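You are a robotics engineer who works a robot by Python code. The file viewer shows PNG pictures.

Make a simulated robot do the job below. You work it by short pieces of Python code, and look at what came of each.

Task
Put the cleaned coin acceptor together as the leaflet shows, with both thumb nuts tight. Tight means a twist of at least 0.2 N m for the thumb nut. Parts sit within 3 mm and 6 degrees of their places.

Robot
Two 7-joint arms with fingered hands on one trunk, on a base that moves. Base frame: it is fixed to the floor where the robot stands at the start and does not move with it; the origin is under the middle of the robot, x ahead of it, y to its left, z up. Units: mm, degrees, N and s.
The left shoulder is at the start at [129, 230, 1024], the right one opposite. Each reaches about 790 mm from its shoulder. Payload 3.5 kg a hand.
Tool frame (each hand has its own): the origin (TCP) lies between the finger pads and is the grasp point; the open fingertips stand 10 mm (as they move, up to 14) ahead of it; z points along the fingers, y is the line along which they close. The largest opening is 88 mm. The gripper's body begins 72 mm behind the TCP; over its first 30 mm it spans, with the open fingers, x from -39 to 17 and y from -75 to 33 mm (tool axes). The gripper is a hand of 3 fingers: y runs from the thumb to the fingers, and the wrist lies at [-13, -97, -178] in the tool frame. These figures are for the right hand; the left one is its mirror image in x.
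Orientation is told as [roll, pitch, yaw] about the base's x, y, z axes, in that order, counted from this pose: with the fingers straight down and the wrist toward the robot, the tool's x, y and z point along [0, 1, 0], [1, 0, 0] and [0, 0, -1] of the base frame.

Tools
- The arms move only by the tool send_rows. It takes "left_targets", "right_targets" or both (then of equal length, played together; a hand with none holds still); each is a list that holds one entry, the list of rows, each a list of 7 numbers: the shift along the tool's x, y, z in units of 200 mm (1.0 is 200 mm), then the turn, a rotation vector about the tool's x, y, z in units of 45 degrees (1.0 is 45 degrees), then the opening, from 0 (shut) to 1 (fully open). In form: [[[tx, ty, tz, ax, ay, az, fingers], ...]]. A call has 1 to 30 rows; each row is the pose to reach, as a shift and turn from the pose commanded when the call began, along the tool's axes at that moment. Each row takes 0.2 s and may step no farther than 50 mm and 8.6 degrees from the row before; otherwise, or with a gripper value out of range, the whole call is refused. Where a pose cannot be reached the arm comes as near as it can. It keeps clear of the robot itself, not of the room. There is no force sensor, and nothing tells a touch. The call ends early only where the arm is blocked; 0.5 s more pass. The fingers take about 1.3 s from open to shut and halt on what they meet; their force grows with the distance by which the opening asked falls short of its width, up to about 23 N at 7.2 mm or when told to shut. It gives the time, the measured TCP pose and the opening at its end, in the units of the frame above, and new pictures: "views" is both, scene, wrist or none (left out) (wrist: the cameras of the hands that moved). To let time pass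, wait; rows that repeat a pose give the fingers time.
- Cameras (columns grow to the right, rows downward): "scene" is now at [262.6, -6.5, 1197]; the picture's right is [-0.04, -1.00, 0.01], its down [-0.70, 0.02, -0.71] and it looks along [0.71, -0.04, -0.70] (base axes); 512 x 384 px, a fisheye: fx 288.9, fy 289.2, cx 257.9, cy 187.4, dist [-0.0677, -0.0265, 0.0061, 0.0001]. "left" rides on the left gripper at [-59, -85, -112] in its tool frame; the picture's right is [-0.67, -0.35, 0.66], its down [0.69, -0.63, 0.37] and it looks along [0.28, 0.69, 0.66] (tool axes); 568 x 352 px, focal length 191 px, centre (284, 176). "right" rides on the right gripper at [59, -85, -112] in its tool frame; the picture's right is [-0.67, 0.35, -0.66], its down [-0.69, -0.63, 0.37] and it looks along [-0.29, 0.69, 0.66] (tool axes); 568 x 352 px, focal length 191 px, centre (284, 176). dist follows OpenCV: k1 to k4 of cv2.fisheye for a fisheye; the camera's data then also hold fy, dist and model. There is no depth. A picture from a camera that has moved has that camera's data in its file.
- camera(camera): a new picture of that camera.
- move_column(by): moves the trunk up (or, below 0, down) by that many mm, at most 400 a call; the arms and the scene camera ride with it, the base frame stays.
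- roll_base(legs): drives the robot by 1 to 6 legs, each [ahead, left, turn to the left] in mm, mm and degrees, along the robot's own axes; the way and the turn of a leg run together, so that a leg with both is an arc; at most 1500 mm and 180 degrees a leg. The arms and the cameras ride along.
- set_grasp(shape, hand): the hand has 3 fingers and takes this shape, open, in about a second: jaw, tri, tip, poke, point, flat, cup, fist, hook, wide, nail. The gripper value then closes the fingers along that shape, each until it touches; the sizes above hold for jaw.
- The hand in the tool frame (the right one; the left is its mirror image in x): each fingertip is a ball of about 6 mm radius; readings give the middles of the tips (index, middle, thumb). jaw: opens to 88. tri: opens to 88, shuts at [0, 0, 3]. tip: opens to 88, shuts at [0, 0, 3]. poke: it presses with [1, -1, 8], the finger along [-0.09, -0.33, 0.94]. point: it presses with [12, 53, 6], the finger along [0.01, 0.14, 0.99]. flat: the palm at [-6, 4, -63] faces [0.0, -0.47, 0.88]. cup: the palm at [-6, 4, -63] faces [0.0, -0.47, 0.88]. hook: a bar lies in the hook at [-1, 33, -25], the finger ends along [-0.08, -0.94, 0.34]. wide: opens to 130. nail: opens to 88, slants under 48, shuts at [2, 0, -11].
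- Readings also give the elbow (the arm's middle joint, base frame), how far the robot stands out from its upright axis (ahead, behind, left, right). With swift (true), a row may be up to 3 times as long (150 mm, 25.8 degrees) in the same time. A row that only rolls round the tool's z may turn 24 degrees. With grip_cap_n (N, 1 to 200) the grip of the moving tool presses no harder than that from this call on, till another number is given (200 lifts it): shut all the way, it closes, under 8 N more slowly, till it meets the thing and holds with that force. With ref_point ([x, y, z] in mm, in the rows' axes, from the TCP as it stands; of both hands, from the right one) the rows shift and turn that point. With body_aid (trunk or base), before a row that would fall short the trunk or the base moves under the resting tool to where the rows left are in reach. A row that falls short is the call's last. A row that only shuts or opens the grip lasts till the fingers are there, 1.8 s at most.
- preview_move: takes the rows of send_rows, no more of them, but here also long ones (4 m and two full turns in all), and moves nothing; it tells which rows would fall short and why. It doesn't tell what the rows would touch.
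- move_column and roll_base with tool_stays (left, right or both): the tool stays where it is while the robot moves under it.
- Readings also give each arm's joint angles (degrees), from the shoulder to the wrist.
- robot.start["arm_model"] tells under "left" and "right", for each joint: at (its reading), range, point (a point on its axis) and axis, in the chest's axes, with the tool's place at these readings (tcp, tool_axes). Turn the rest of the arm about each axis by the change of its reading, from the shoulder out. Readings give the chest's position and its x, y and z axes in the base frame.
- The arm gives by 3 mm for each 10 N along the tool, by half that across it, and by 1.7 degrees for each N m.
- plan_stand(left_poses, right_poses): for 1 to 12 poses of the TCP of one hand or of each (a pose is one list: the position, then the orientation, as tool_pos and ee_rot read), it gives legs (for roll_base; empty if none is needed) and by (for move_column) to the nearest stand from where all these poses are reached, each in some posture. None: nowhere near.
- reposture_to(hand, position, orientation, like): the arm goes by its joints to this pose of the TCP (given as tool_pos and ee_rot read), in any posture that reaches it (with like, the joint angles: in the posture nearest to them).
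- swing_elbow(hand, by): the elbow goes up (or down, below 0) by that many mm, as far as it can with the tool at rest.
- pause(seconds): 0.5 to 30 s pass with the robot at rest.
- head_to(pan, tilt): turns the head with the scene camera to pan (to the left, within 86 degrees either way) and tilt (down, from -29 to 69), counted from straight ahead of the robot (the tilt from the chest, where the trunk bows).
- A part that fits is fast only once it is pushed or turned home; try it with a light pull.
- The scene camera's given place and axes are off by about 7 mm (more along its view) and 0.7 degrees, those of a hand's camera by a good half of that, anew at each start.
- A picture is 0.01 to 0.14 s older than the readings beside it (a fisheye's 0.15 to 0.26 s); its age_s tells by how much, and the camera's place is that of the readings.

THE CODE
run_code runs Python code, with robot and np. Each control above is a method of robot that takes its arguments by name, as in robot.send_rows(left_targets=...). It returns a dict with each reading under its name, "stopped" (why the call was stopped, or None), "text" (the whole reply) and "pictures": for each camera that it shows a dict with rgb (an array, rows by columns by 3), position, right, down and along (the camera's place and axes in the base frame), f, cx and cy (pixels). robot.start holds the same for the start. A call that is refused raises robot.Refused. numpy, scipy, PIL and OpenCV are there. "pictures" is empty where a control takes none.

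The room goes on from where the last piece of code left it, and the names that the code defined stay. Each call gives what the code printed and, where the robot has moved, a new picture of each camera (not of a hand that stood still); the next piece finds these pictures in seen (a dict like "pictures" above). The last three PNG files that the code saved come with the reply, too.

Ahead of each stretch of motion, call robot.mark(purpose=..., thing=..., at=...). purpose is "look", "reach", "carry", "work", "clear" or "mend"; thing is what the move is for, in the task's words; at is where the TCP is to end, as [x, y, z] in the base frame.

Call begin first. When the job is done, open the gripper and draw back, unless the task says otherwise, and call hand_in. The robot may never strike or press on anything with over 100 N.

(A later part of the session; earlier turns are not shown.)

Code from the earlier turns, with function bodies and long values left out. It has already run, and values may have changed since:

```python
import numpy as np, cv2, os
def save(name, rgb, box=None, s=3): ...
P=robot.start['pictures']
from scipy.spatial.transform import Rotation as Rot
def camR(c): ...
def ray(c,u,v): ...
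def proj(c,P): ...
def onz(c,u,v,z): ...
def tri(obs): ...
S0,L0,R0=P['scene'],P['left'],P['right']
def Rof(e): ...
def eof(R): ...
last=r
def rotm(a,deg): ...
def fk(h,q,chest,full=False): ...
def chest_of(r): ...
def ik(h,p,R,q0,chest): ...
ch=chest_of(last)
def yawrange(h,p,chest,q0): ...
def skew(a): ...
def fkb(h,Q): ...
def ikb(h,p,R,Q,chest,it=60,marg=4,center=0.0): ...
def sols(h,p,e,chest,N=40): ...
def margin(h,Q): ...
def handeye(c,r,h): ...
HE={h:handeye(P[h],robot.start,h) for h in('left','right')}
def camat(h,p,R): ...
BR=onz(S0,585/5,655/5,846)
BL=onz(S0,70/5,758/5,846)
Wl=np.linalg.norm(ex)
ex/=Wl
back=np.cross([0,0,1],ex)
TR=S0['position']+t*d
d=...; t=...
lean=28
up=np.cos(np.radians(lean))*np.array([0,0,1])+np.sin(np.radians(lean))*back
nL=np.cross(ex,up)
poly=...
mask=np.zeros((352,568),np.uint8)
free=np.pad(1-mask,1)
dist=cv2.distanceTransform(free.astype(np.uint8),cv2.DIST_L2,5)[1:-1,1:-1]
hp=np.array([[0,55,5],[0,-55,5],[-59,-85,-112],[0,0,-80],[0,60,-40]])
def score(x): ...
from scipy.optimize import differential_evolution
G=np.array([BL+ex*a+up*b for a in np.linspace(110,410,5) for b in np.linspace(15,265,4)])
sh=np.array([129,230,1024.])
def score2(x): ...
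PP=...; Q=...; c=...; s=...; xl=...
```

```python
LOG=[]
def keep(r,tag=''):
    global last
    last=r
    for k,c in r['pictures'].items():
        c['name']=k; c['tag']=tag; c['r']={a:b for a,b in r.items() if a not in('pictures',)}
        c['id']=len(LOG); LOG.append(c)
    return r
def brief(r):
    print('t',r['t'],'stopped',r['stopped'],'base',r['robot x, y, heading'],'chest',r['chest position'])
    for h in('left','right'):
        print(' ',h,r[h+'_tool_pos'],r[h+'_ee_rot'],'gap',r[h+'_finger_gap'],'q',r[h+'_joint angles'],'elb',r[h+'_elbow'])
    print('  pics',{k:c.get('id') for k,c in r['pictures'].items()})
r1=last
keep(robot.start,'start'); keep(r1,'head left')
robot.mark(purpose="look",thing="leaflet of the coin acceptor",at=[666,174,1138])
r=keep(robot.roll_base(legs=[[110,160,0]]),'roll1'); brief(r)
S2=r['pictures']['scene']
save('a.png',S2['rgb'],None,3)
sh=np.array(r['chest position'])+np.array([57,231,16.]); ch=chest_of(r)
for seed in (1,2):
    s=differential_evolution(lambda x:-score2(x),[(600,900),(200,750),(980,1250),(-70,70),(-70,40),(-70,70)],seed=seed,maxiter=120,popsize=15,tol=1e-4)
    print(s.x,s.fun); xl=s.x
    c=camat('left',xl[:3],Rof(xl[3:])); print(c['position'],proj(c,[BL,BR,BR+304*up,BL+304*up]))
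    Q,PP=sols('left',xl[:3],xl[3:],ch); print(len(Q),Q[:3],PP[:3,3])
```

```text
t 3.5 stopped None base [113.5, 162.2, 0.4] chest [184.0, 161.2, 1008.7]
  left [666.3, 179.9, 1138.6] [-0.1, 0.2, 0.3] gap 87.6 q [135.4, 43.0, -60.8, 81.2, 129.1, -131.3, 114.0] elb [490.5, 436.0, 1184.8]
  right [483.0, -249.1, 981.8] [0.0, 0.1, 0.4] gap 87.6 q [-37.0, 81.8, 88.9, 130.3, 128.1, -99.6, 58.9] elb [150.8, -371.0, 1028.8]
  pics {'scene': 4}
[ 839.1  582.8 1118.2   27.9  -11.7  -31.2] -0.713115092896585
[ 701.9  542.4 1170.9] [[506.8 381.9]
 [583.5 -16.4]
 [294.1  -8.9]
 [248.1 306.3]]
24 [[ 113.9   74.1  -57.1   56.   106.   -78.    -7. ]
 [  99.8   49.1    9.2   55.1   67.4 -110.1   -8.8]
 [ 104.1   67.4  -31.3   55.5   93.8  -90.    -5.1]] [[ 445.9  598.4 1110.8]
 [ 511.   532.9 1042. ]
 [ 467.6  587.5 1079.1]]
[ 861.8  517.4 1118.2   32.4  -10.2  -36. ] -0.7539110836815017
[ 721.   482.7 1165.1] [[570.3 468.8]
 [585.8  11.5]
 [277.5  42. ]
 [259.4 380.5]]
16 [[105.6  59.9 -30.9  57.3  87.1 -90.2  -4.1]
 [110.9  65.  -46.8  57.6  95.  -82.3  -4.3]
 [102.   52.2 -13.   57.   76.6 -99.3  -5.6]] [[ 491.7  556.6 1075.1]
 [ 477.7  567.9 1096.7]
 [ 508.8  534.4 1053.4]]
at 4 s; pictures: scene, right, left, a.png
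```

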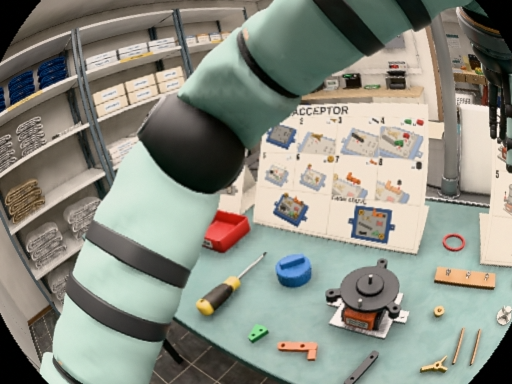

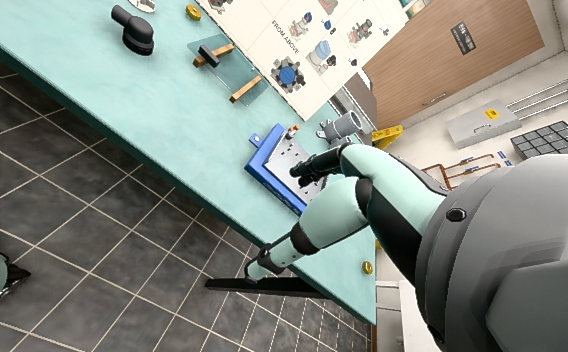

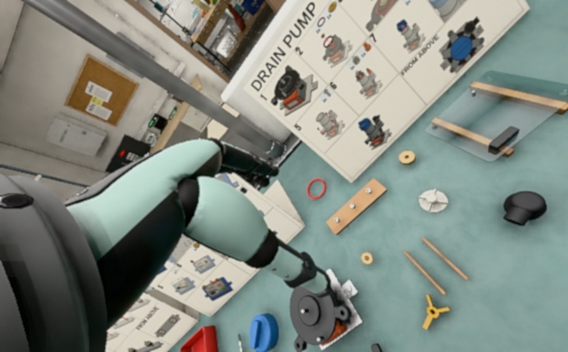

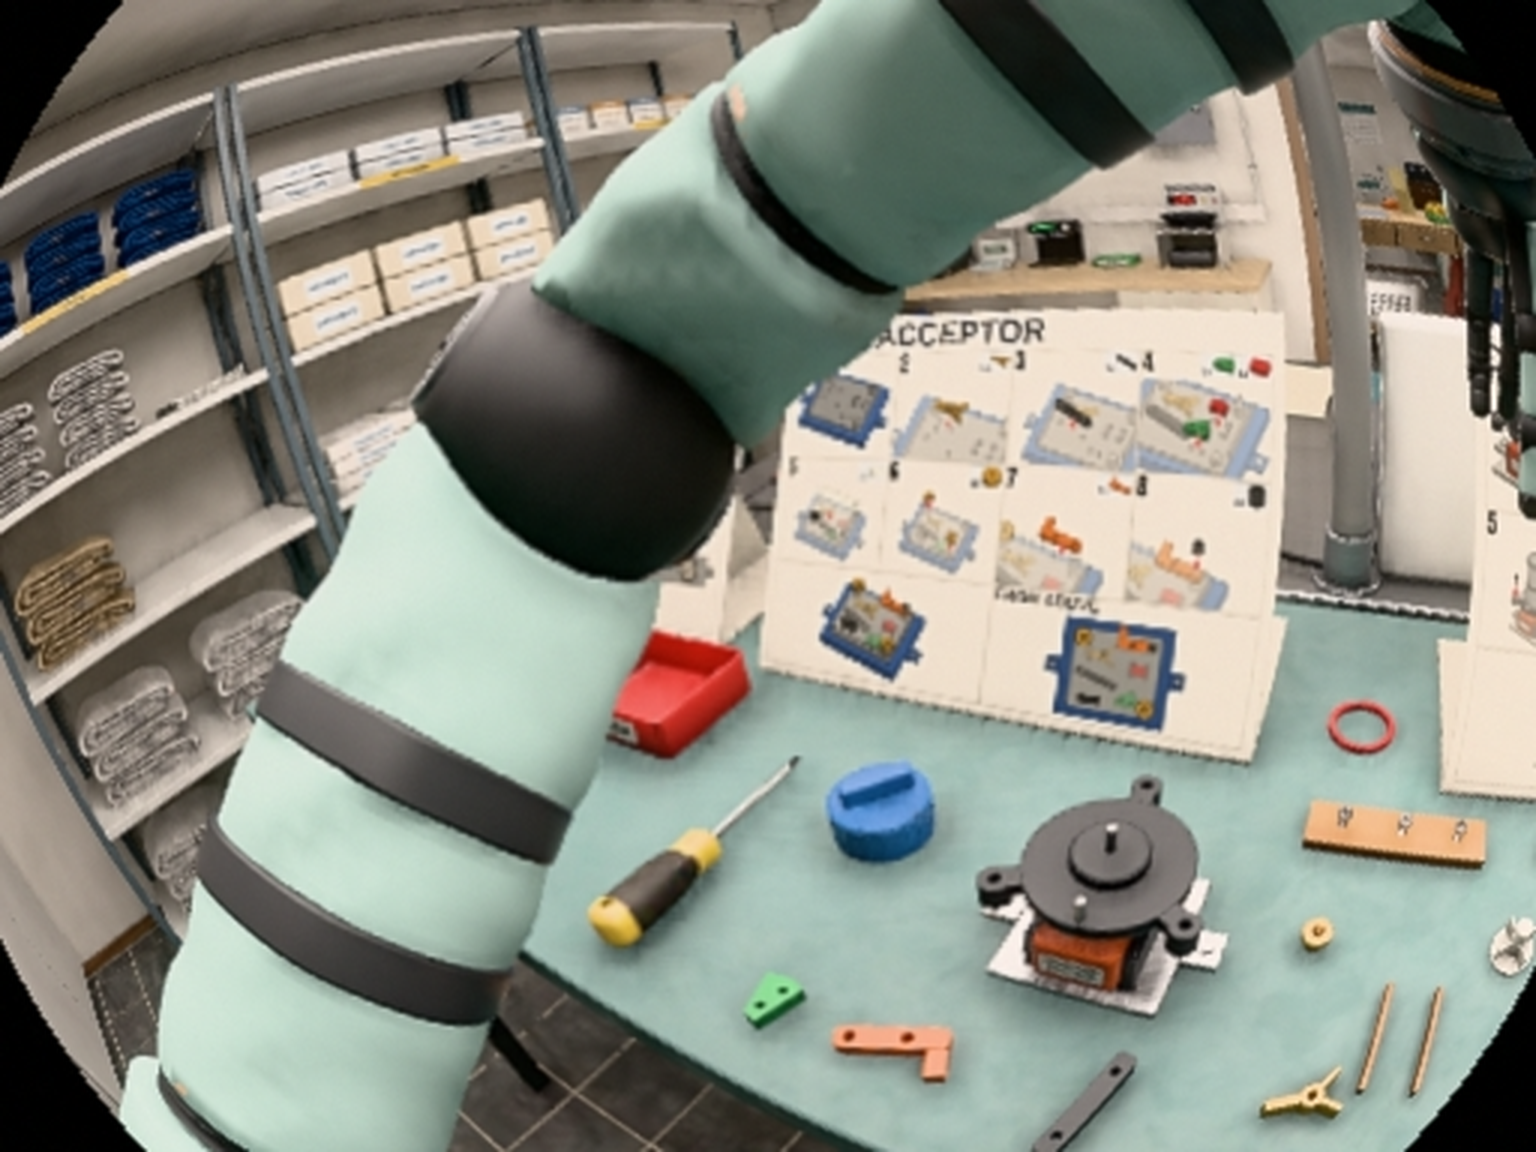

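```python
from scipy.spatial.transform import Slerp
def pose(h,r=None):
    r=r or last
    return np.array(r[h+'_tool_pos'],float),Rof(r[h+'_ee_rot'])
GRIP={'left':1.0,'right':1.0}
def path(p0,R0_,wps,g0,vmax=42.,wmax=7.5,blend=25.,nmin=2):
    # wps: list of (p,R,g); smooth path through them, with rounded corners; returns list of (p,R,g)
    Ps=[p0]+[np.asarray(w[0],float) for w in wps]; Rs=[R0_]+[w[1] for w in wps]; Gs=[g0]+[w[2] for w in wps]
    L=[]
    for i in range(len(wps)):
        v=wps[i][3] if len(wps[i])>3 else vmax
        L.append(max(np.linalg.norm(Ps[i+1]-Ps[i])/v,np.degrees(Rot.from_matrix(Rs[i+1]@Rs[i].T).magnitude())/wmax,0.3))
    T=np.r_[0,np.cumsum(L)]; tot=T[-1]
    n=max(nmin,int(np.ceil(tot+1.0)))
    w=np.ones(n); 
    if n>=3: w[0]=w[-1]=0.5
    s=np.cumsum(w)/w.sum()*tot; s[-1]=tot
    sl=Slerp(T,Rot.from_matrix(Rs)); Ps=np.array(Ps)
    f=lambda t:np.array([np.interp(t,T,Ps[:,k]) for k in range(3)])
    out=[]
    for t in s:
        hw=min(blend/42.,t,tot-t)
        p=np.mean([f(t+x) for x in np.linspace(-hw,hw,7)],0)
        out.append((p,sl(min(t,tot)).as_matrix(),float(np.interp(t,T,Gs))))
    return out
def rows_of(p0,R0_,pts):
    return [[float(x) for x in np.r_[R0_.T@(p-p0)/200,Rot.from_matrix(R0_.T@R).as_rotvec(degrees=True)/45,np.clip(g,0,1)]] for p,R,g in pts]
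def plan(h,wps,**kw):
    p0,R_=pose(h); return rows_of(p0,R_,path(p0,R_,wps,GRIP[h],**kw))
def send(left=None,right=None,views='both',tag='',**kw):
    a={}
    n=max(len(left or []),len(right or []))
    for h,rw in(('left',left),('right',right)):
        if rw: a[h+'_targets']=[rw+[rw[-1]]*(n-len(rw))]
    r=keep(robot.send_rows(views=views,**a,**kw),tag)
    for h,rw in(('left',left),('right',right)):
        if rw: GRIP[h]=rw[-1][6]
    brief(r); return r
def prev(left=None,right=None):
    a={}
    n=max(len(left or []),len(right or []))
    for h,rw in(('left',left),('right',right)):
        if rw: a[h+'_targets']=[rw+[rw[-1]]*(n-len(rw))]
    t=robot.preview_move(**a)['text']; print(n,'rows:',t); return t
def rectify(c,O,e1,e2,w,h,s):
    a,b=np.meshgrid(np.arange(0,w,1/s),h-np.arange(0,h,1/s))
    uv=proj(c,O+a.reshape(-1,1)*e1+b.reshape(-1,1)*e2).astype(np.float32)
    return cv2.remap(np.ascontiguousarray(c['rgb']),uv[:,0].reshape(a.shape),uv[:,1].reshape(a.shape),cv2.INTER_LANCZOS4)
print('BL',tri([(S0,70/5,758/5),(S2,763/3,667/3)]),'BR',tri([(S0,585/5,655/5),(S2,1253/3,762/3)]),'TR',tri([(S0,588/5,95/5),(S2,1283/3,313/3)]))
rw=plan('left',[(xl[:3],Rof(xl[3:]),1.0)])
prev(left=rw)
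```

```text
BL (array([773.1, 703.8, 864.2]), [array([-0.2,  0.3]), array([ 0.3, -0.3])]) BR (array([794.5, 297.1, 863.7]), [array([-0.3,  0.8]), array([ 0.6, -0.9])]) TR (array([ 938.7,  307.2, 1117.4]), [array([-0.1,  0.4]), array([ 0.1, -0.6])])
11 rows: every row is in reach
left fingertips at the last pose, as now bent (base frame): [[898.0, 487.0, 1125.0], [905.0, 498.0, 1132.0], [820.0, 548.0, 1111.0]]
at 4 s; pictures: scene
```

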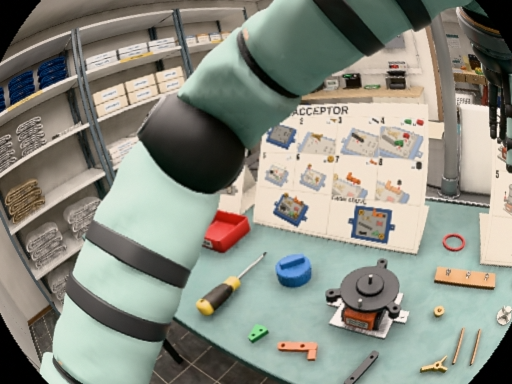

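```python
print({h:handeye(seen[h],last,h)[0] for h in('left','right')} if 'left' in seen else seen.keys())
pl=xl[:3]+[-25,0,0]
robot.mark(purpose="look",thing="leaflet of the coin acceptor",at=pl.tolist())
r=send(left=plan('left',[(pl,Rof(xl[3:]),1.0)]),tag='leaflet')
LL=r['pictures']['left']
print(handeye(LL,r,'left')[0])
save('a.png',rectify(LL,BL-30*ex-30*up,ex,up,490,364,3),None,1)
```

```text
{'left': array([ -58.8,  -84. , -111.2]), 'right': array([  57.5,  -84.7, -112.7])}
t 6.2 stopped None base [113.3, 162.0, 0.4] chest [183.9, 162.2, 1009.0]
  left [833.7, 517.4, 1120.8] [32.6, -10.0, -36.0] gap 87.6 q [100.7, 62.7, -24.7, 67.5, 88.5, -97.3, 2.4] elb [480.6, 573.1, 1060.6]
  right [481.9, -249.4, 981.6] [0.0, 0.0, 0.4] gap 87.6 q [-37.1, 81.6, 89.0, 130.3, 128.2, -99.5, 58.7] elb [151.5, -374.2, 1028.9]
  pics {'scene': 5, 'left': 6}
[ -58.6  -83.5 -110.2]
at 6 s; pictures: scene, left, a.png
```

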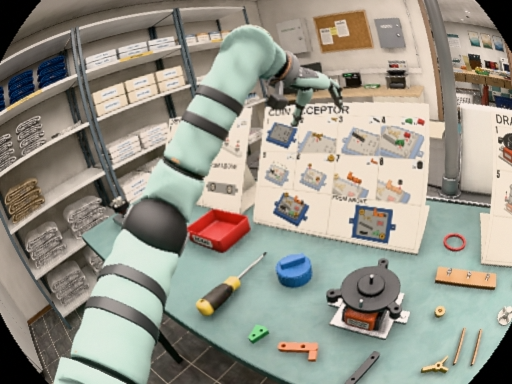

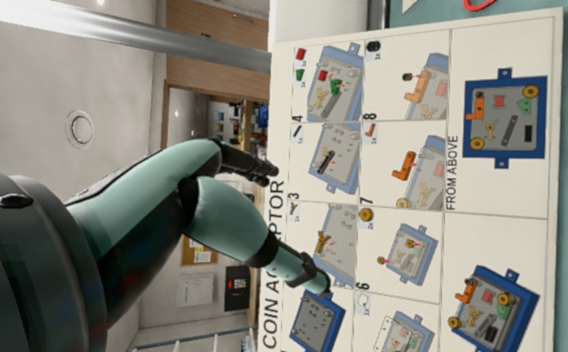

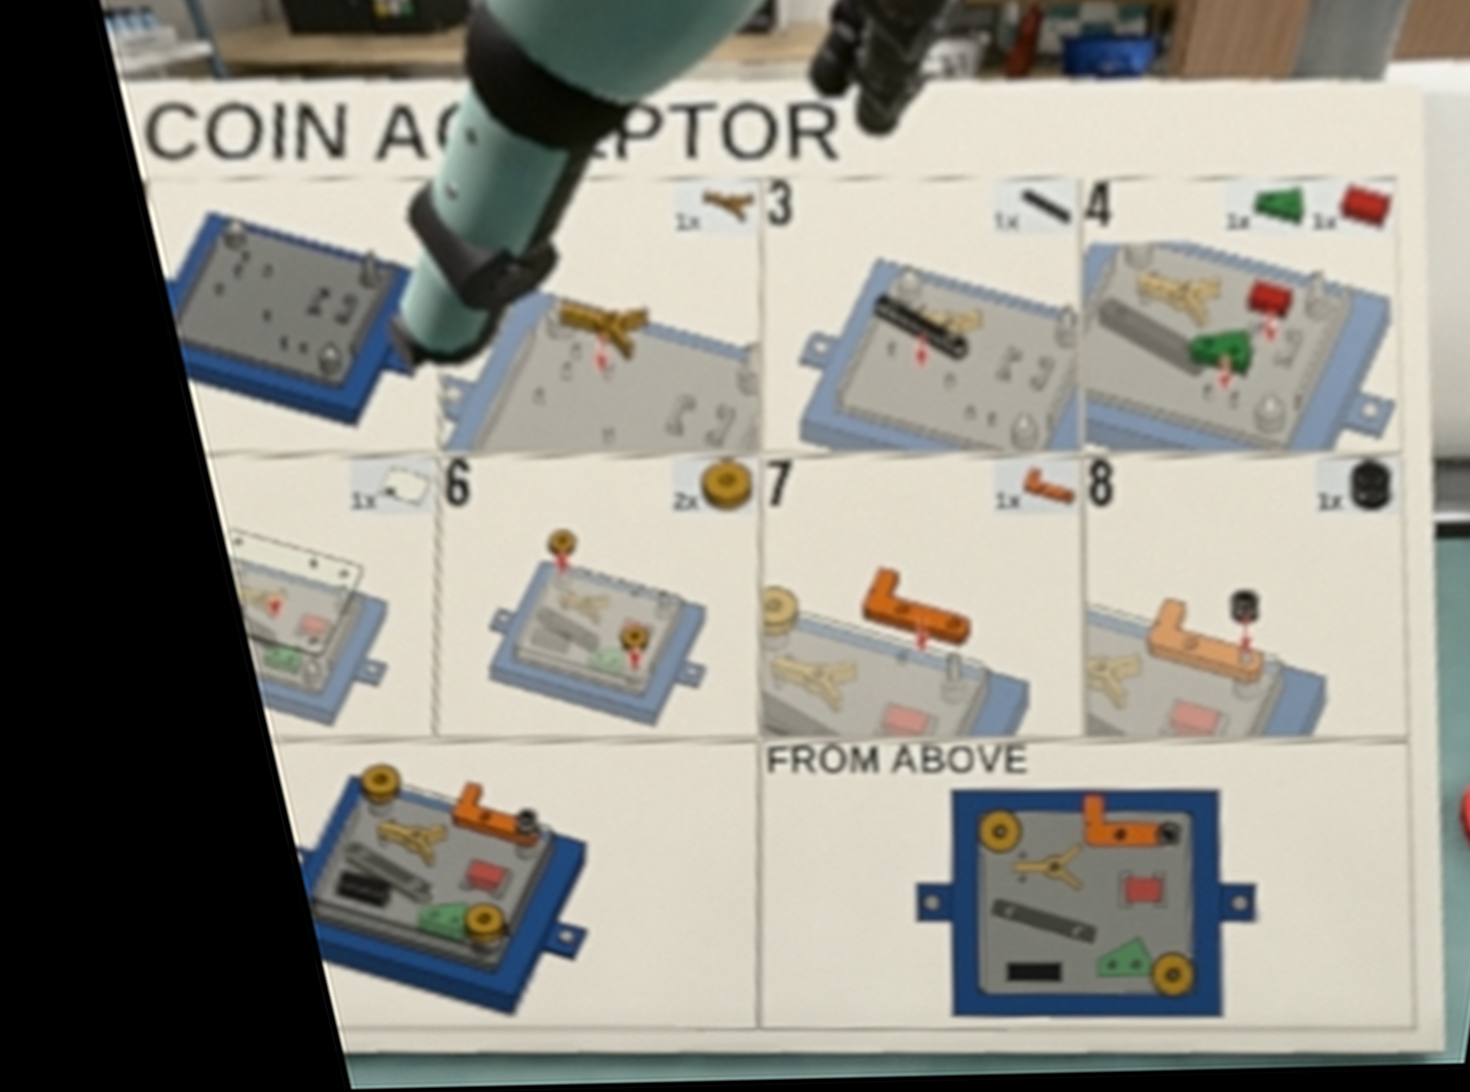

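```python
O=BL-30*ex-30*up
def sub(x0,y0,x1,y1,s):  # coordinates in the 3x rectified picture
    return rectify(LL,O+ex*x0/3+up*(364-y1/3),ex,up,(x1-x0)/3,(y1-y0)/3,s)
save('a.png',sub(900,770,1270,1030,11),None,1)
save('b.png',sub(760,170,1410,740,6.5),None,1)
save('c.png',np.vstack([sub(160,170,770,740,6.5)]),None,1)
```

```text
at 6 s; pictures: a.png, b.png, c.png
```

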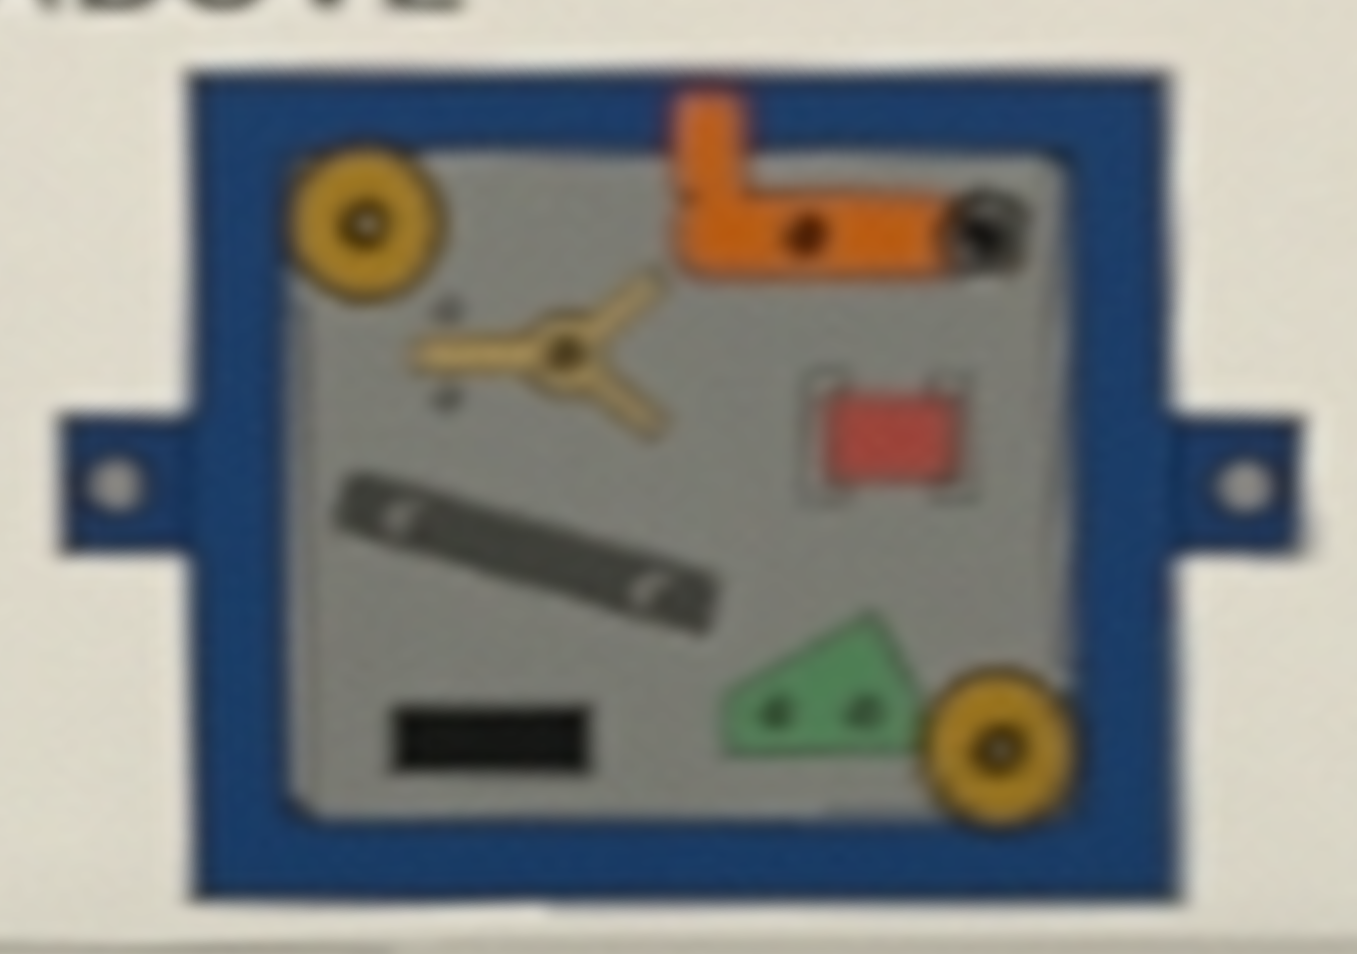

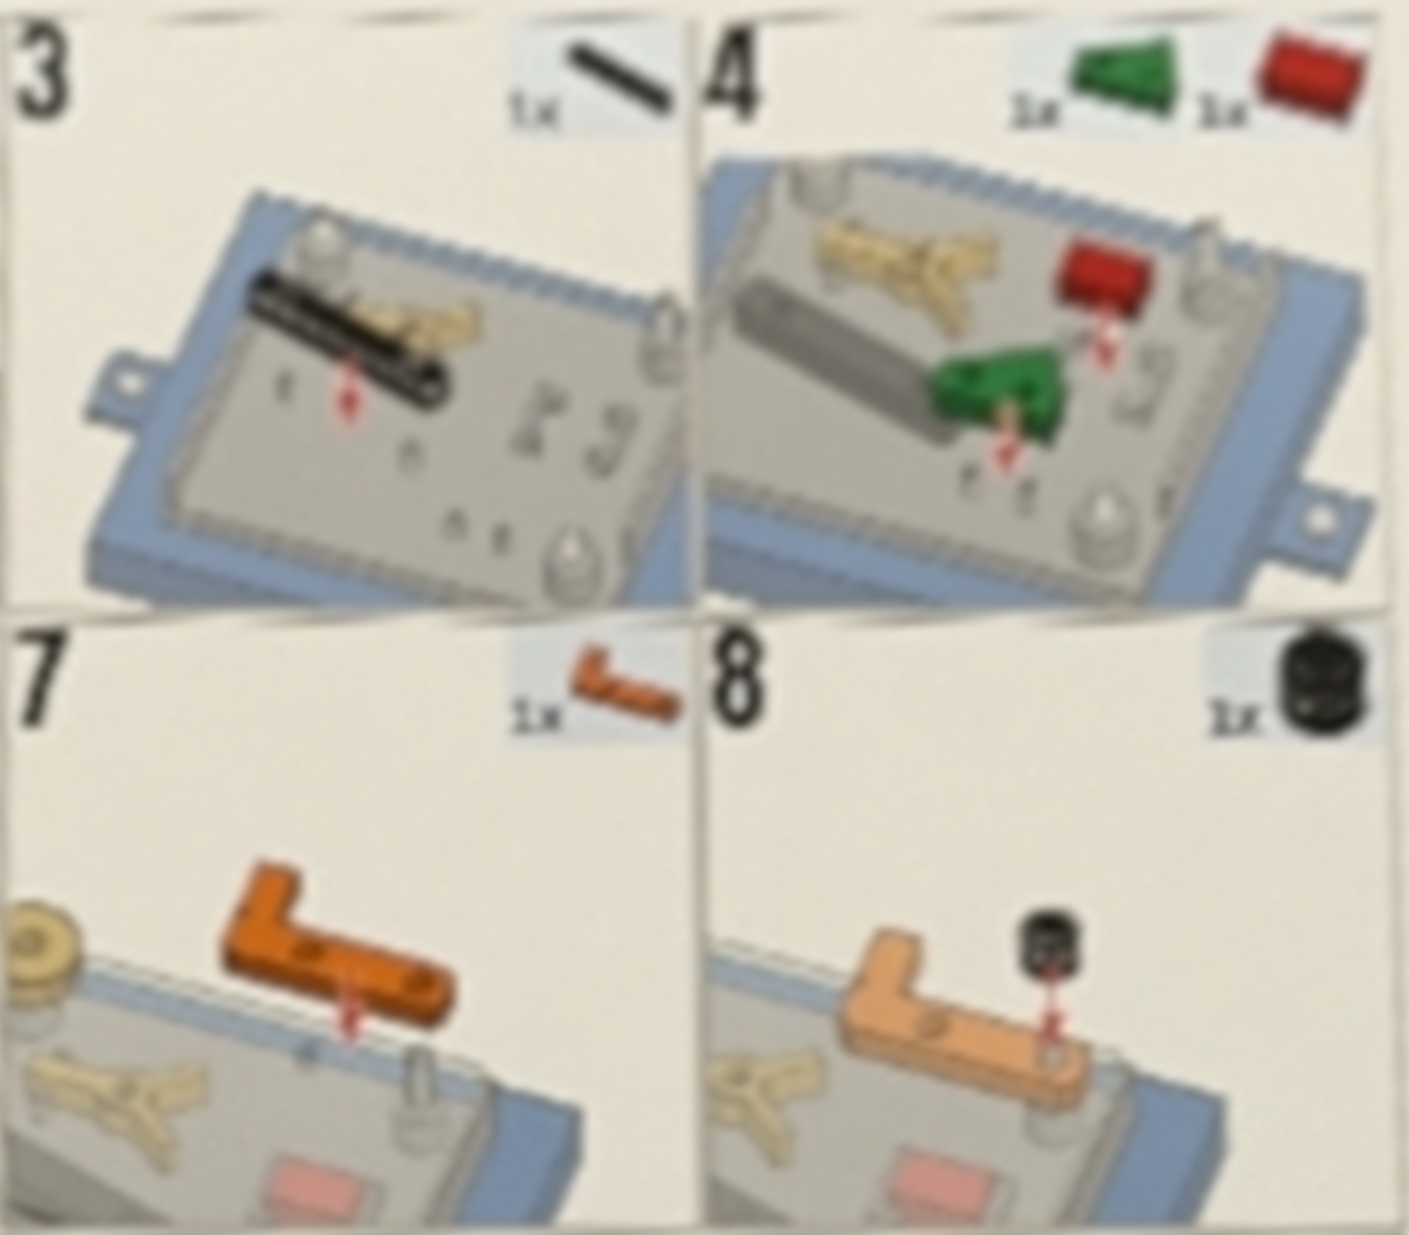

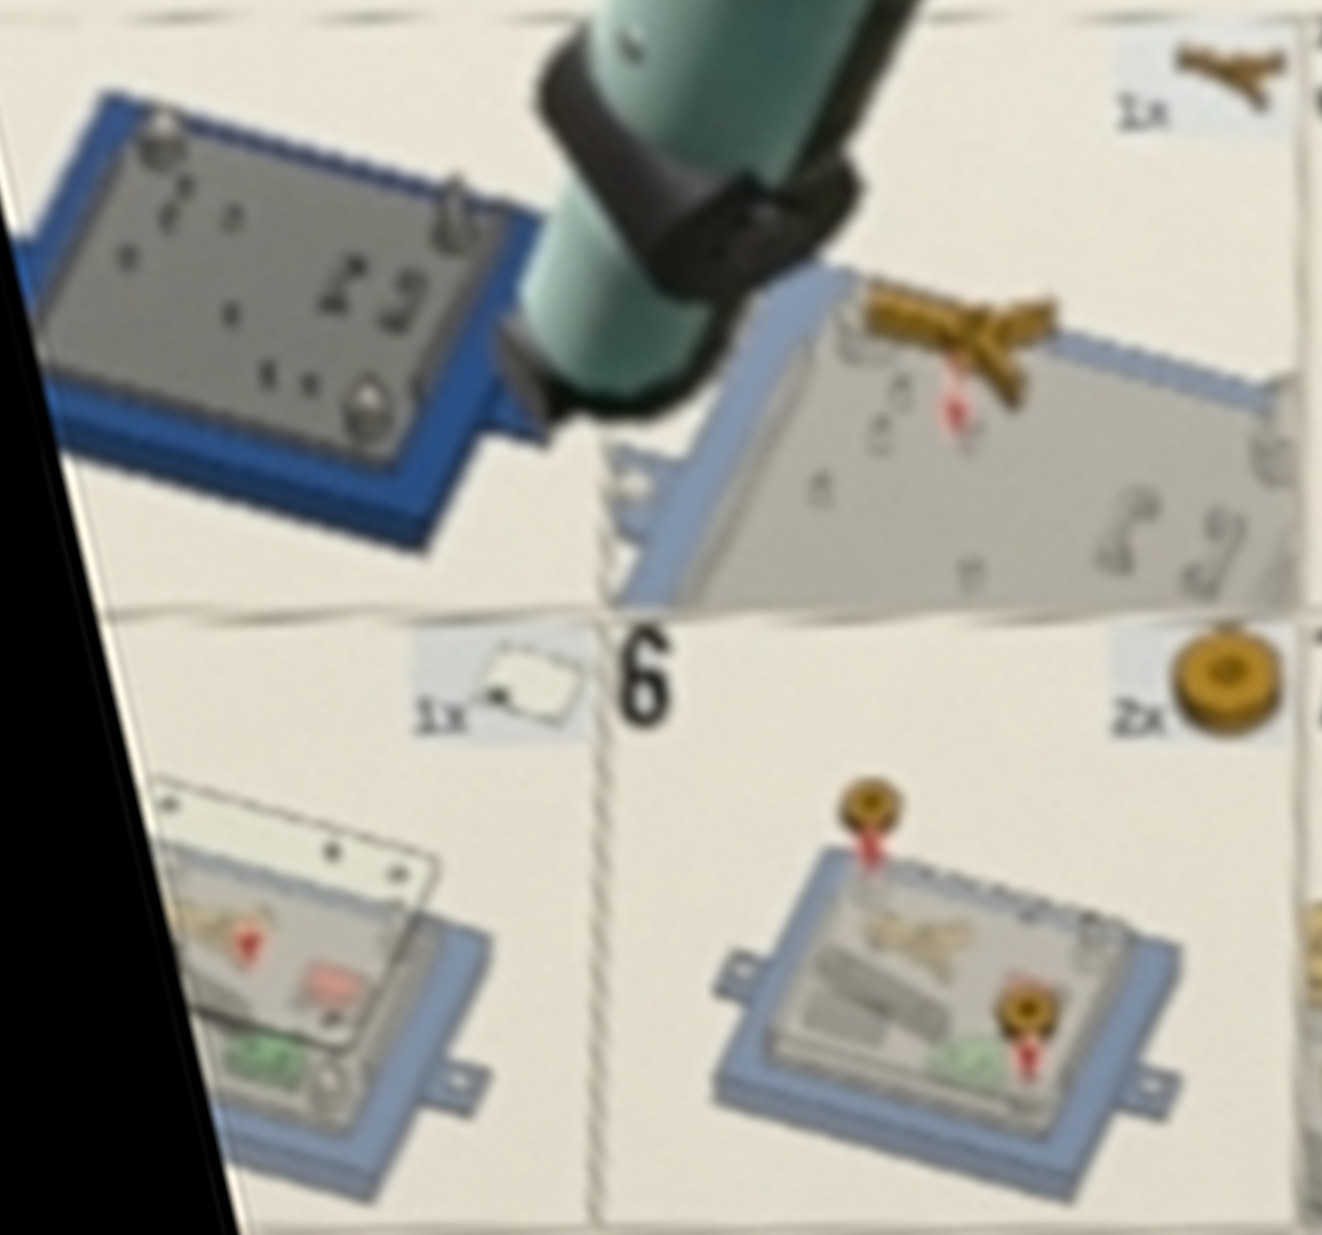

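```python
np.set_printoptions(precision=2,suppress=True,linewidth=160)
for i,c in enumerate(LOG): print(i,c['name'],c['tag'],c['position'])
def addpic(c,name,tag,r=None):
    c['name']=name; c['tag']=tag; c['r']={a:b for a,b in (r or last).items() if a!='pictures'}; c['id']=len(LOG); LOG.append(c); return c
q=robot.camera(camera='right'); print(q.keys()); print(q['text']); c=q['pictures']['right']; print(c['position'],c['along'],handeye(c,last,'right'))
q=robot.camera(camera='left'); c=q['pictures']['left']; print(c['position'],LL['position'],c['along'],LL['along'])
print(np.abs(c['rgb'].astype(int)-LL['rgb']).mean())
print(seen.keys())
S3=LOG[5]
def top(c,x0,x1,y0,y1,z,s):
    # top view: picture right = -y, picture up = +x
    return rectify(c,np.array([x0,y1,z],float),np.array([0,-1.,0]),np.array([1.,0,0]),y1-y0,x1-x0,s)
save('a.png',top(S3,480,640,150,550,850,3.7),None,1)
```

```text
0 scene start [ 262.6   -6.5 1197. ]
1 right start [ 284.9 -357.1 1094.4]
2 left start [ 472.1  -45.4 1250.3]
3 scene head left [ 248.9   65.6 1231.1]
4 scene roll1 [ 360.3  230.7 1230.7]
5 scene leaflet [ 359.4  230.4 1231. ]
6 left leaflet [ 694.7  484.  1166.6]
dict_keys(['stopped', 'text', 'taken', 'pictures'])
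taken
[ 396.7 -191.2 1095.2] [ 0.69 -0.28 -0.66] (array([  58.79,  -84.79, -113.6 ]), array([[-0.67, -0.69, -0.29],
       [ 0.35, -0.63,  0.69],
       [-0.66,  0.36,  0.66]]))
[ 694.7  484.  1166.6] [ 694.7  484.  1166.6] [ 0.96  0.04 -0.28] [ 0.96  0.04 -0.28]
5.027095337174562
dict_keys(['scene', 'right', 'left'])
at 6 s; pictures: a.png
```

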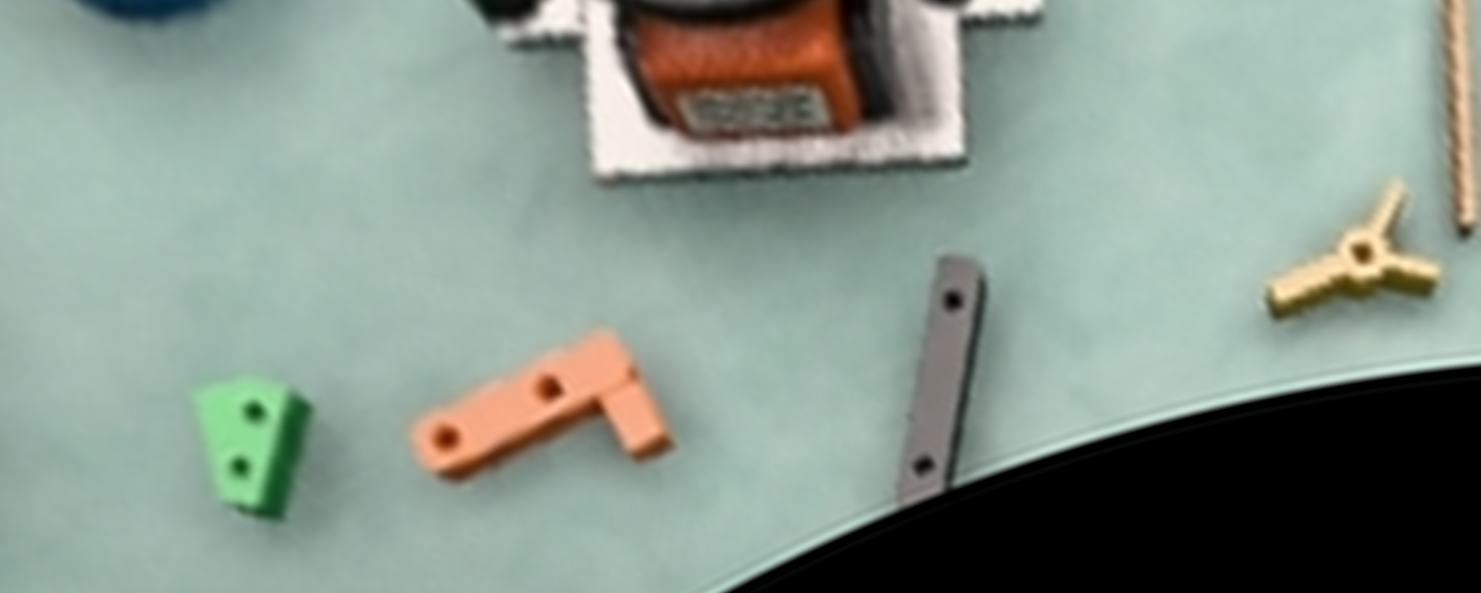

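```python
addpic(q['pictures']['left'],'left','leaflet2'); LOG.pop()
c=robot.camera(camera='right')['pictures']['right']; addpic(c,'right','after roll1')
NAMES=['scene','left','right']
MOUNT={n:np.zeros(7) for n in NAMES}   # shift (camera axes), rotvec (deg), df (px)
DP={}
def ortho(M):
    u,s,vt=np.linalg.svd(M); return u@vt
def cal(c,m=None,dp=None):
    if isinstance(c,(int,np.integer)): c=LOG[c]
    m=MOUNT[c['name']] if m is None else m
    dp=DP.get(c['id'],np.zeros(6)) if dp is None else dp
    M=ortho(camR(c)); d=dict(c)
    d['position']=c['position']+M@(m[:3]+dp[:3])
    M=M@Rot.from_rotvec(m[3:6]+dp[3:],degrees=True).as_matrix()
    d['right'],d['down'],d['along']=M[:,0],M[:,1],M[:,2]
    d['f']=c['f']+m[6]
    if 'fy' in c: d['fy']=c['fy']+m[6]
    return d
def gray(im): return cv2.cvtColor(np.ascontiguousarray(im),cv2.COLOR_RGB2GRAY).astype(np.float32)
def patch(c,Pc,e1,e2,half,s):
    n=int(round(half*s)); g=np.arange(-n,n+1)/s
    a,b=np.meshgrid(g,g); W=Pc+a.reshape(-1,1)*e1+b.reshape(-1,1)*e2
    if ((W-c['position'])@c['along']).min()<20: return None
    uv=proj(c,W).astype(np.float32); H,Wd=c['rgb'].shape[:2]
    if uv[:,0].min()<1 or uv[:,1].min()<1 or uv[:,0].max()>Wd-2 or uv[:,1].max()>H-2: return None
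    return cv2.remap(np.ascontiguousarray(c['rgb']),uv[:,0].reshape(a.shape),uv[:,1].reshape(a.shape),cv2.INTER_CUBIC).astype(np.float32)
def res_at(c,Pc,e1,e2):
    uv=proj(c,[Pc,Pc+e1,Pc+e2]); return np.linalg.svd((uv[1:]-uv[0]).T,compute_uv=False)
def match(A,B):
    # template A inside B; gives shift (px of the patch) and score
    R_=cv2.matchTemplate(B,A,cv2.TM_CCOEFF_NORMED); j,i=np.unravel_index(R_.argmax(),R_.shape)
    if not(0<j<R_.shape[0]-1 and 0<i<R_.shape[1]-1): return None
    w=R_[j-1:j+2,i-1:i+2].astype(float)
    g=np.array([w[1,2]-w[1,0],w[2,1]-w[0,1]])/2
    Hs=np.array([[w[1,2]-2*w[1,1]+w[1,0],(w[2,2]-w[2,0]-w[0,2]+w[0,0])/4],[0,w[2,1]-2*w[1,1]+w[0,1]]]); Hs[1,0]=Hs[0,1]
    ev=np.linalg.eigvalsh(Hs)
    if ev[1]>=0 or ev[1]/ev[0]<0.15: return None
    d=-np.linalg.solve(Hs,g)
    return np.array([i,j])+d-(np.array(R_.shape[::-1])-1)/2,R_[j,i]
def track(Pc,e1,e2,half,search,ids,s=1.0,thr=0.8,ref=None,minres=0.18):
    cs=[cal(i) for i in ids]; rs=[res_at(c,Pc,e1,e2) for c in cs]
    B=[patch(c,Pc,e1,e2,half+search,s) if r_[1]>minres else None for c,r_ in zip(cs,rs)]
    order=[k for k in np.argsort([-r_[1] for r_ in rs]) if B[k] is not None]
    if ref is not None: order=[k for k in order if ids[k]==ref]+[k for k in order if ids[k]!=ref]
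    best=[]
    for k0 in order[:(1 if ref is not None else 3)]:
        A=patch(cs[k0],Pc,e1,e2,half,s); obs=[(ids[k0],*proj(cs[k0],Pc)[0])]
        for k in order:
            if k==k0: continue
            sg=0.5*s/min(rs[k][1],rs[k0][1])
            m=match(cv2.GaussianBlur(A,(0,0),sg),cv2.GaussianBlur(B[k],(0,0),sg))
            if m and m[1]>thr: obs.append((ids[k],*proj(cs[k],Pc+(m[0][0]*e1+m[0][1]*e2)/s)[0]))
        if len(obs)>len(best): best=obs
    return best if len(best)>1 else None
# pump leaflet plane
pBL=onz(S0,870/5,625/5,846); pBR=onz(S0,256+478/5,590/5,846); pex=(pBR-pBL)/np.linalg.norm(pBR-pBL)
pup=np.cos(np.radians(28))*np.array([0,0,1])+np.sin(np.radians(28))*np.cross([0,0,1],pex)
print(pBL,pBR,np.linalg.norm(pBR-pBL))
ims=[rectify(cal(i),pBL-20*pex-20*pup,pex,pup,470,344,1.05) for i in (0,1,2,3,5,7)]
save('a.png',np.vstack([np.hstack(ims[:3]),np.hstack(ims[3:])]),None,1)
ims=[rectify(cal(i),BL-20*ex-20*up,ex,up,470,344,1.05) for i in (0,2,3,4,5,6)]
save('b.png',np.vstack([np.hstack(ims[:3]),np.hstack(ims[3:])]),None,1)
```

```text
[831.2  160.72 846.  ] [ 858.34 -275.32  846.  ] 436.88595191276306
at 6 s; pictures: a.png, b.png
```

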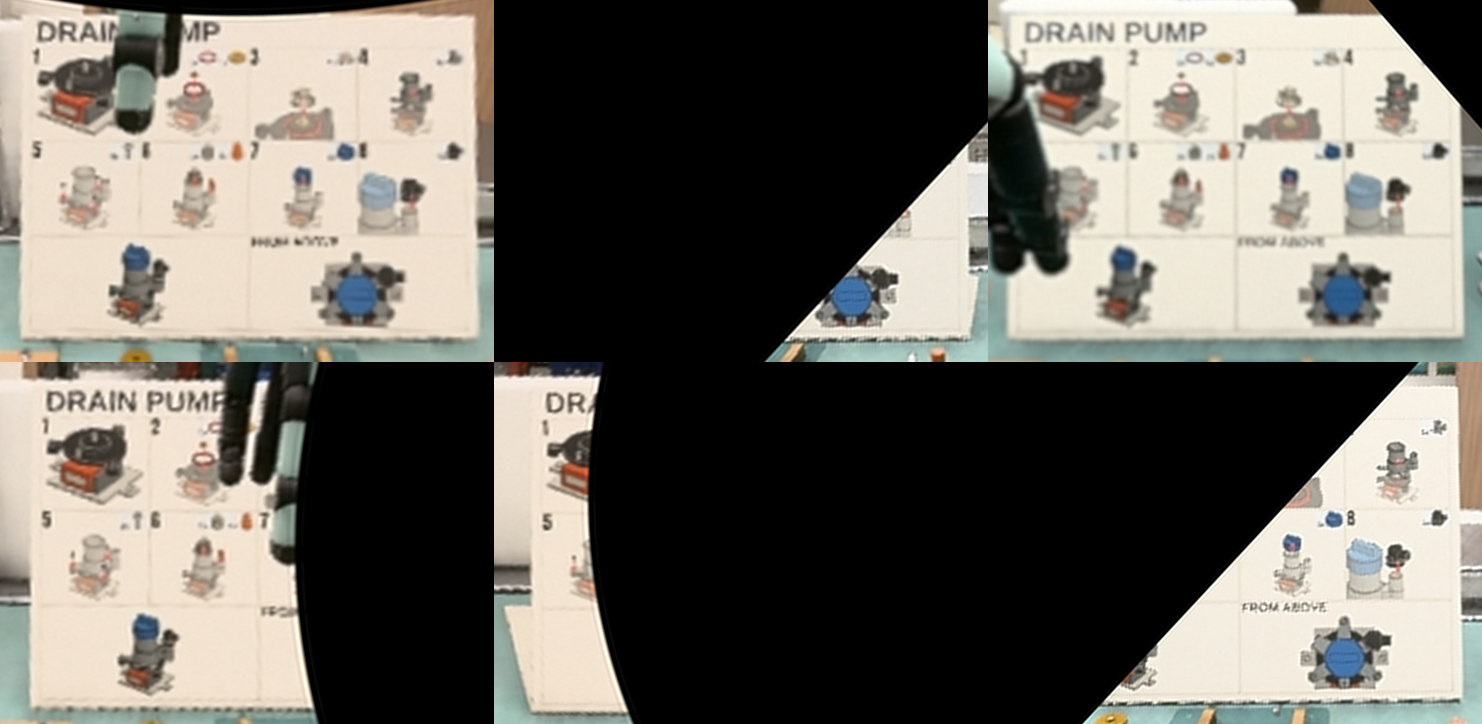

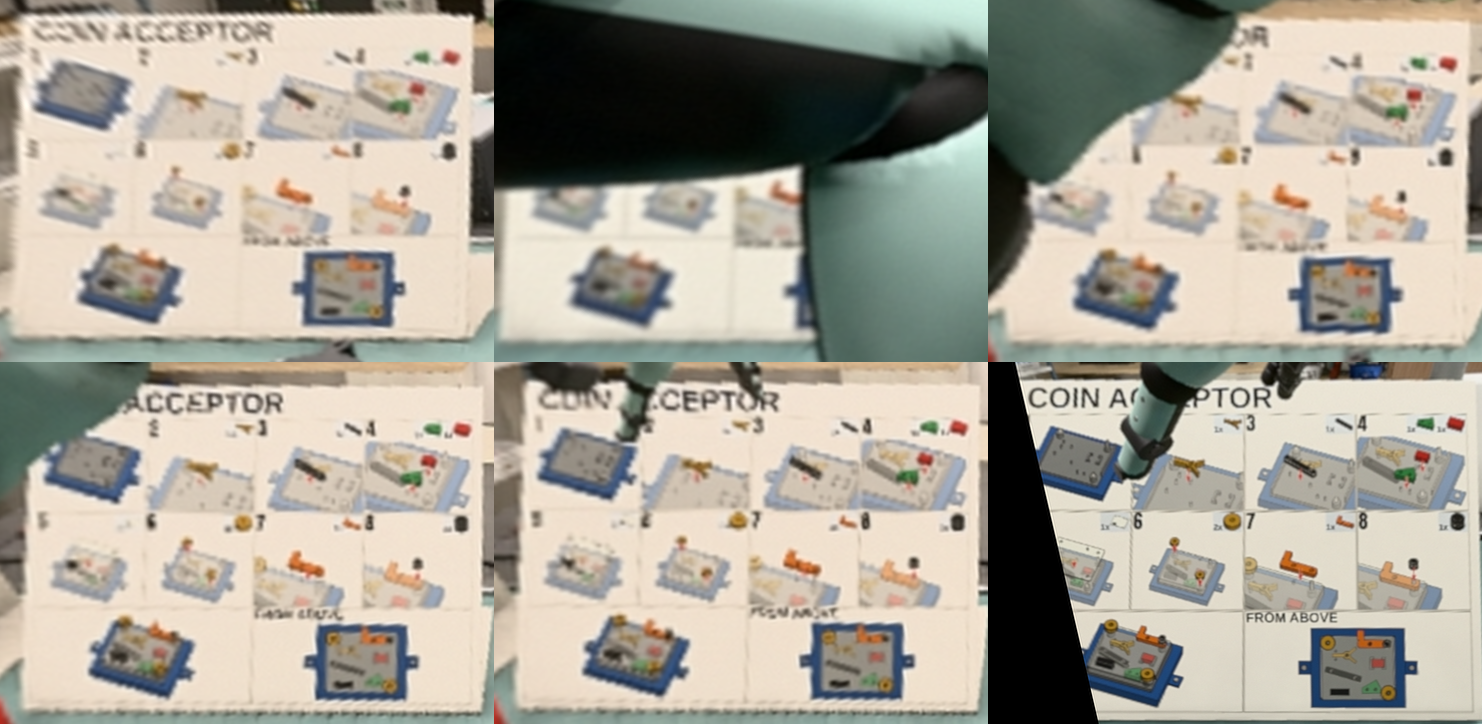

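```python
c=addpic(robot.camera(camera='scene')['pictures']['scene'],'scene','rest')
for i in (4,5,c['id']):
    k=LOG[i]; print(i,k['position'],np.round(k['along'],4).tolist(),np.round(k['right'],4).tolist(),k['age_s'])
for i,j in((4,5),(5,c['id'])):
    print(Rot.from_matrix(ortho(camR(LOG[i])).T@ortho(camR(LOG[j]))).as_rotvec(degrees=True))
    for (u,v) in((370,225),(440,280),(60,120),(300,330)):
        A=LOG[i]['rgb'][v-20:v+20,u-20:u+20].astype(np.float32); B=LOG[j]['rgb'][v-26:v+26,u-26:u+26].astype(np.float32)
        print(i,j,match(A,B))
print(os.listdir('.'))
```

```text
4 [ 360.3  230.7 1230.7] [0.6326, 0.6612, -0.4032] [0.6348, -0.741, -0.2191] 0.185
5 [ 359.4  230.4 1231. ] [0.6331, 0.6611, -0.4027] [0.6347, -0.7411, -0.2187] 0.201
8 [ 359.4  230.4 1231. ] [0.6331, 0.6611, -0.4027] [0.6347, -0.7411, -0.2187] 0.201
[ 0.04  0.02 -0.02]
4 5 (array([ 0.73, -0.23]), np.float32(0.9671042))
4 5 None
4 5 (array([-0.14, -0.9 ]), np.float32(0.9795338))
4 5 (array([0.46, 0.55]), np.float32(0.9410186))
[0. 0. 0.]
5 8 (array([-0.03, -0.01]), np.float32(0.9997679))
5 8 (array([0.01, 0.  ]), np.float32(0.9995419))
5 8 (array([ 0.02, -0.02]), np.float32(0.9997418))
5 8 (array([ 0. , -0.1]), np.float32(0.9989903))
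['now.json', '.link', '.new', 'a.png', '.mark', 'c.png', '.shown', 'printed.txt', 'pics', 'b.png']
at 6 s; pictures: none, as the robot has not moved
```

```python
from scipy.sparse import lil_matrix
TR_=[]
def leaf_tracks(ids,O,e1,e2,search=14,ref=None):
    out=[]
    cen=[(a,b) for a in (55,160,265,370) for b in (140,220)]+[(105,52),(345,50),(50,285),(120,285),(200,285),(260,92),(215,175),(320,175),(215,262),(320,262),(400,262),(400,175),(110,175)]
    for a,b in cen:
        t=track(O+a*e1+b*e2,e1,e2,24,search,ids,s=1.0,thr=0.85,ref=ref)
        if t: out.append(t)
    return out
def tri_ids(obs): return tri([(cal(i),u,v) for i,u,v in obs])
def BA(tracks,sp=0.5,sr=0.08,spx=0.3,extra=None,verbose=True,sf=0.3,loose={}):
    ids=sorted({o[0] for t in tracks for o in t}); ix={i:k for k,i in enumerate(ids)}
    X0=np.array([tri_ids(t)[0] for t in tracks]); nI=len(ids); nP=len(tracks)
    by={i:[] for i in ids}
    for k,t in enumerate(tracks):
        for o in t: by[o[0]].append((k,o[1],o[2]))
    by={i:np.array(v) for i,v in by.items()}
    pri=np.r_[[4,4,6,.5,.5,.5,sf],[2.5,2.5,3.5,.3,.3,.3,sf],[2.5,2.5,3.5,.3,.3,.3,sf]]
    pn=np.concatenate([np.array([sp]*3+[sr]*3)*loose.get(i,1) for i in ids])
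    def unpack(x): return {n:x[7*k:7*k+7] for k,n in enumerate(NAMES)},x[21:21+6*nI].reshape(-1,6),x[21+6*nI:].reshape(-1,3)
    def obsres(x):
        M,D,X=unpack(x); return [(proj(cal(i,M[LOG[i]['name']],D[ix[i]]),X[by[i][:,0].astype(int)])-by[i][:,1:]) for i in ids]
    def f(x):
        e=np.concatenate(obsres(x))/spx; n=np.linalg.norm(e,axis=1,keepdims=True)
        e=e*np.sqrt(4*np.log1p(n**2/4))/np.maximum(n,1e-9)
        return np.r_[e.ravel(),x[:21]/pri,x[21:21+6*nI]/pn]
    x=np.r_[np.concatenate([MOUNT[n] for n in NAMES]),np.concatenate([DP.get(i,np.zeros(6)) for i in ids]),X0.ravel()]
    nO=sum(len(v) for v in by.values())
    Sp=lil_matrix((2*nO+21+6*nI,len(x)),dtype=int); row=0
    for i in ids:
        k=NAMES.index(LOG[i]['name'])
        for o in by[i]:
            Sp[row:row+2,7*k:7*k+7]=1; Sp[row:row+2,21+6*ix[i]:27+6*ix[i]]=1; j=21+6*nI+3*int(o[0]); Sp[row:row+2,j:j+3]=1; row+=2
    for j in range(21+6*nI): Sp[row+j,j]=1
    from scipy.optimize._numdiff import approx_derivative,group_columns
    import scipy.sparse as sps, scipy.sparse.linalg as spl
    Sp=Sp.tocsr(); grp=group_columns(Sp); lam=1e-4; r0=f(x)
    for it in range(60):
        J=approx_derivative(f,x,method='2-point',abs_step=1e-4,sparsity=(Sp,grp)); H=(J.T@J).tocsc(); g=J.T@r0
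        while True:
            dx=-spl.spsolve(H+sps.diags(lam*H.diagonal()+1e-9).tocsc(),g); r1=f(x+dx)
            if r1@r1<r0@r0 or lam>1e3: break
            lam*=10
        done=r0@r0-r1@r1<1e-2
        if r1@r1<r0@r0: x=x+dx; r0=r1
        lam=max(lam/10,1e-9)
        if done: break
    M,D,X=unpack(x)
    for n in NAMES: MOUNT[n]=M[n].copy()
    for i in ids: DP[i]=D[ix[i]].copy()
    if verbose:
        Hd=H.toarray()+1e-9*np.eye(len(x)); sd=np.sqrt(np.diag(np.linalg.inv(Hd)))
        for k,n in enumerate(NAMES): print(n,M[n],'+-',sd[7*k:7*k+7])
        for i,e in zip(ids,obsres(x)): print(i,LOG[i]['name'],len(e),'med %.2f max %.2f'%(np.median(np.linalg.norm(e,axis=1)),np.linalg.norm(e,axis=1).max()),D[ix[i]])
    return X
ids=[0,1,2,3,6,7,8]
T1=leaf_tracks(ids,BL,ex,up); T2=leaf_tracks(ids,pBL,pex,pup)
EX,EY=np.array([1.,0,0]),np.array([0,1.,0])
T3=[]
for p_ in [(879,233),(788,46),(666,-207),(690,234),(580,200),(539,420),(529,495),(544,312),(690,80),(790,200),(946,-556),(733,-524),(631,-602)]:
    t=track(np.array([*p_,850.]),EX,EY,22,14,ids,thr=0.8)
    if t: T3.append(t)
print(len(T1),len(T2),len(T3))
X=BA(T1+T2+T3,loose={3:4})
print(X[-len(T3):],[len(t) for t in T3])
```

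```text
16 19 9
scene [ 3.89 -4.11 10.32 -0.1  -0.3  -0.35 -0.08] +- [1.19 1.95 1.57 0.15 0.12 0.1  0.27]
left [ 1.22 -0.96  3.23 -0.25  0.15 -0.01  0.07] +- [1.78 1.64 1.62 0.16 0.15 0.14 0.29]
right [-1.4   0.56 -5.35  0.27 -0.07  0.03 -0.09] +- [1.89 1.97 2.42 0.25 0.24 0.21 0.3 ]
0 scene 37 med 0.09 max 0.43 [ 0.09 -0.04 -0.01  0.01 -0.02  0.02]
2 left 19 med 0.10 max 0.17 [ 0.02 -0.    0.01 -0.02  0.01 -0.  ]
3 scene 31 med 0.09 max 0.28 [ 0.11  0.19  0.44 -0.03  0.13 -0.04]
6 left 14 med 0.06 max 0.17 [ 0.03 -0.03  0.06  0.    0.    0.  ]
7 right 6 med 0.07 max 0.16 [-0.06  0.02 -0.11  0.02 -0.    0.  ]
8 scene 22 med 0.08 max 0.44 [-0.04 -0.04  0.06 -0.01  0.   -0.03]
[[ 879.47  236.43  855.23]
 [ 783.6    52.36  861.62]
 [ 661.5  -202.89  857.62]
 [ 687.93  234.99  859.64]
 [ 581.01  200.64  860.14]
 [ 543.97  419.2   859.5 ]
 [ 532.34  489.69  862.48]
 [ 685.31   84.83  863.33]
 [ 776.83  199.46  866.23]] [3, 2, 3, 3, 3, 2, 2, 2, 3]
at 6 s; pictures: none, as the robot has not moved
```

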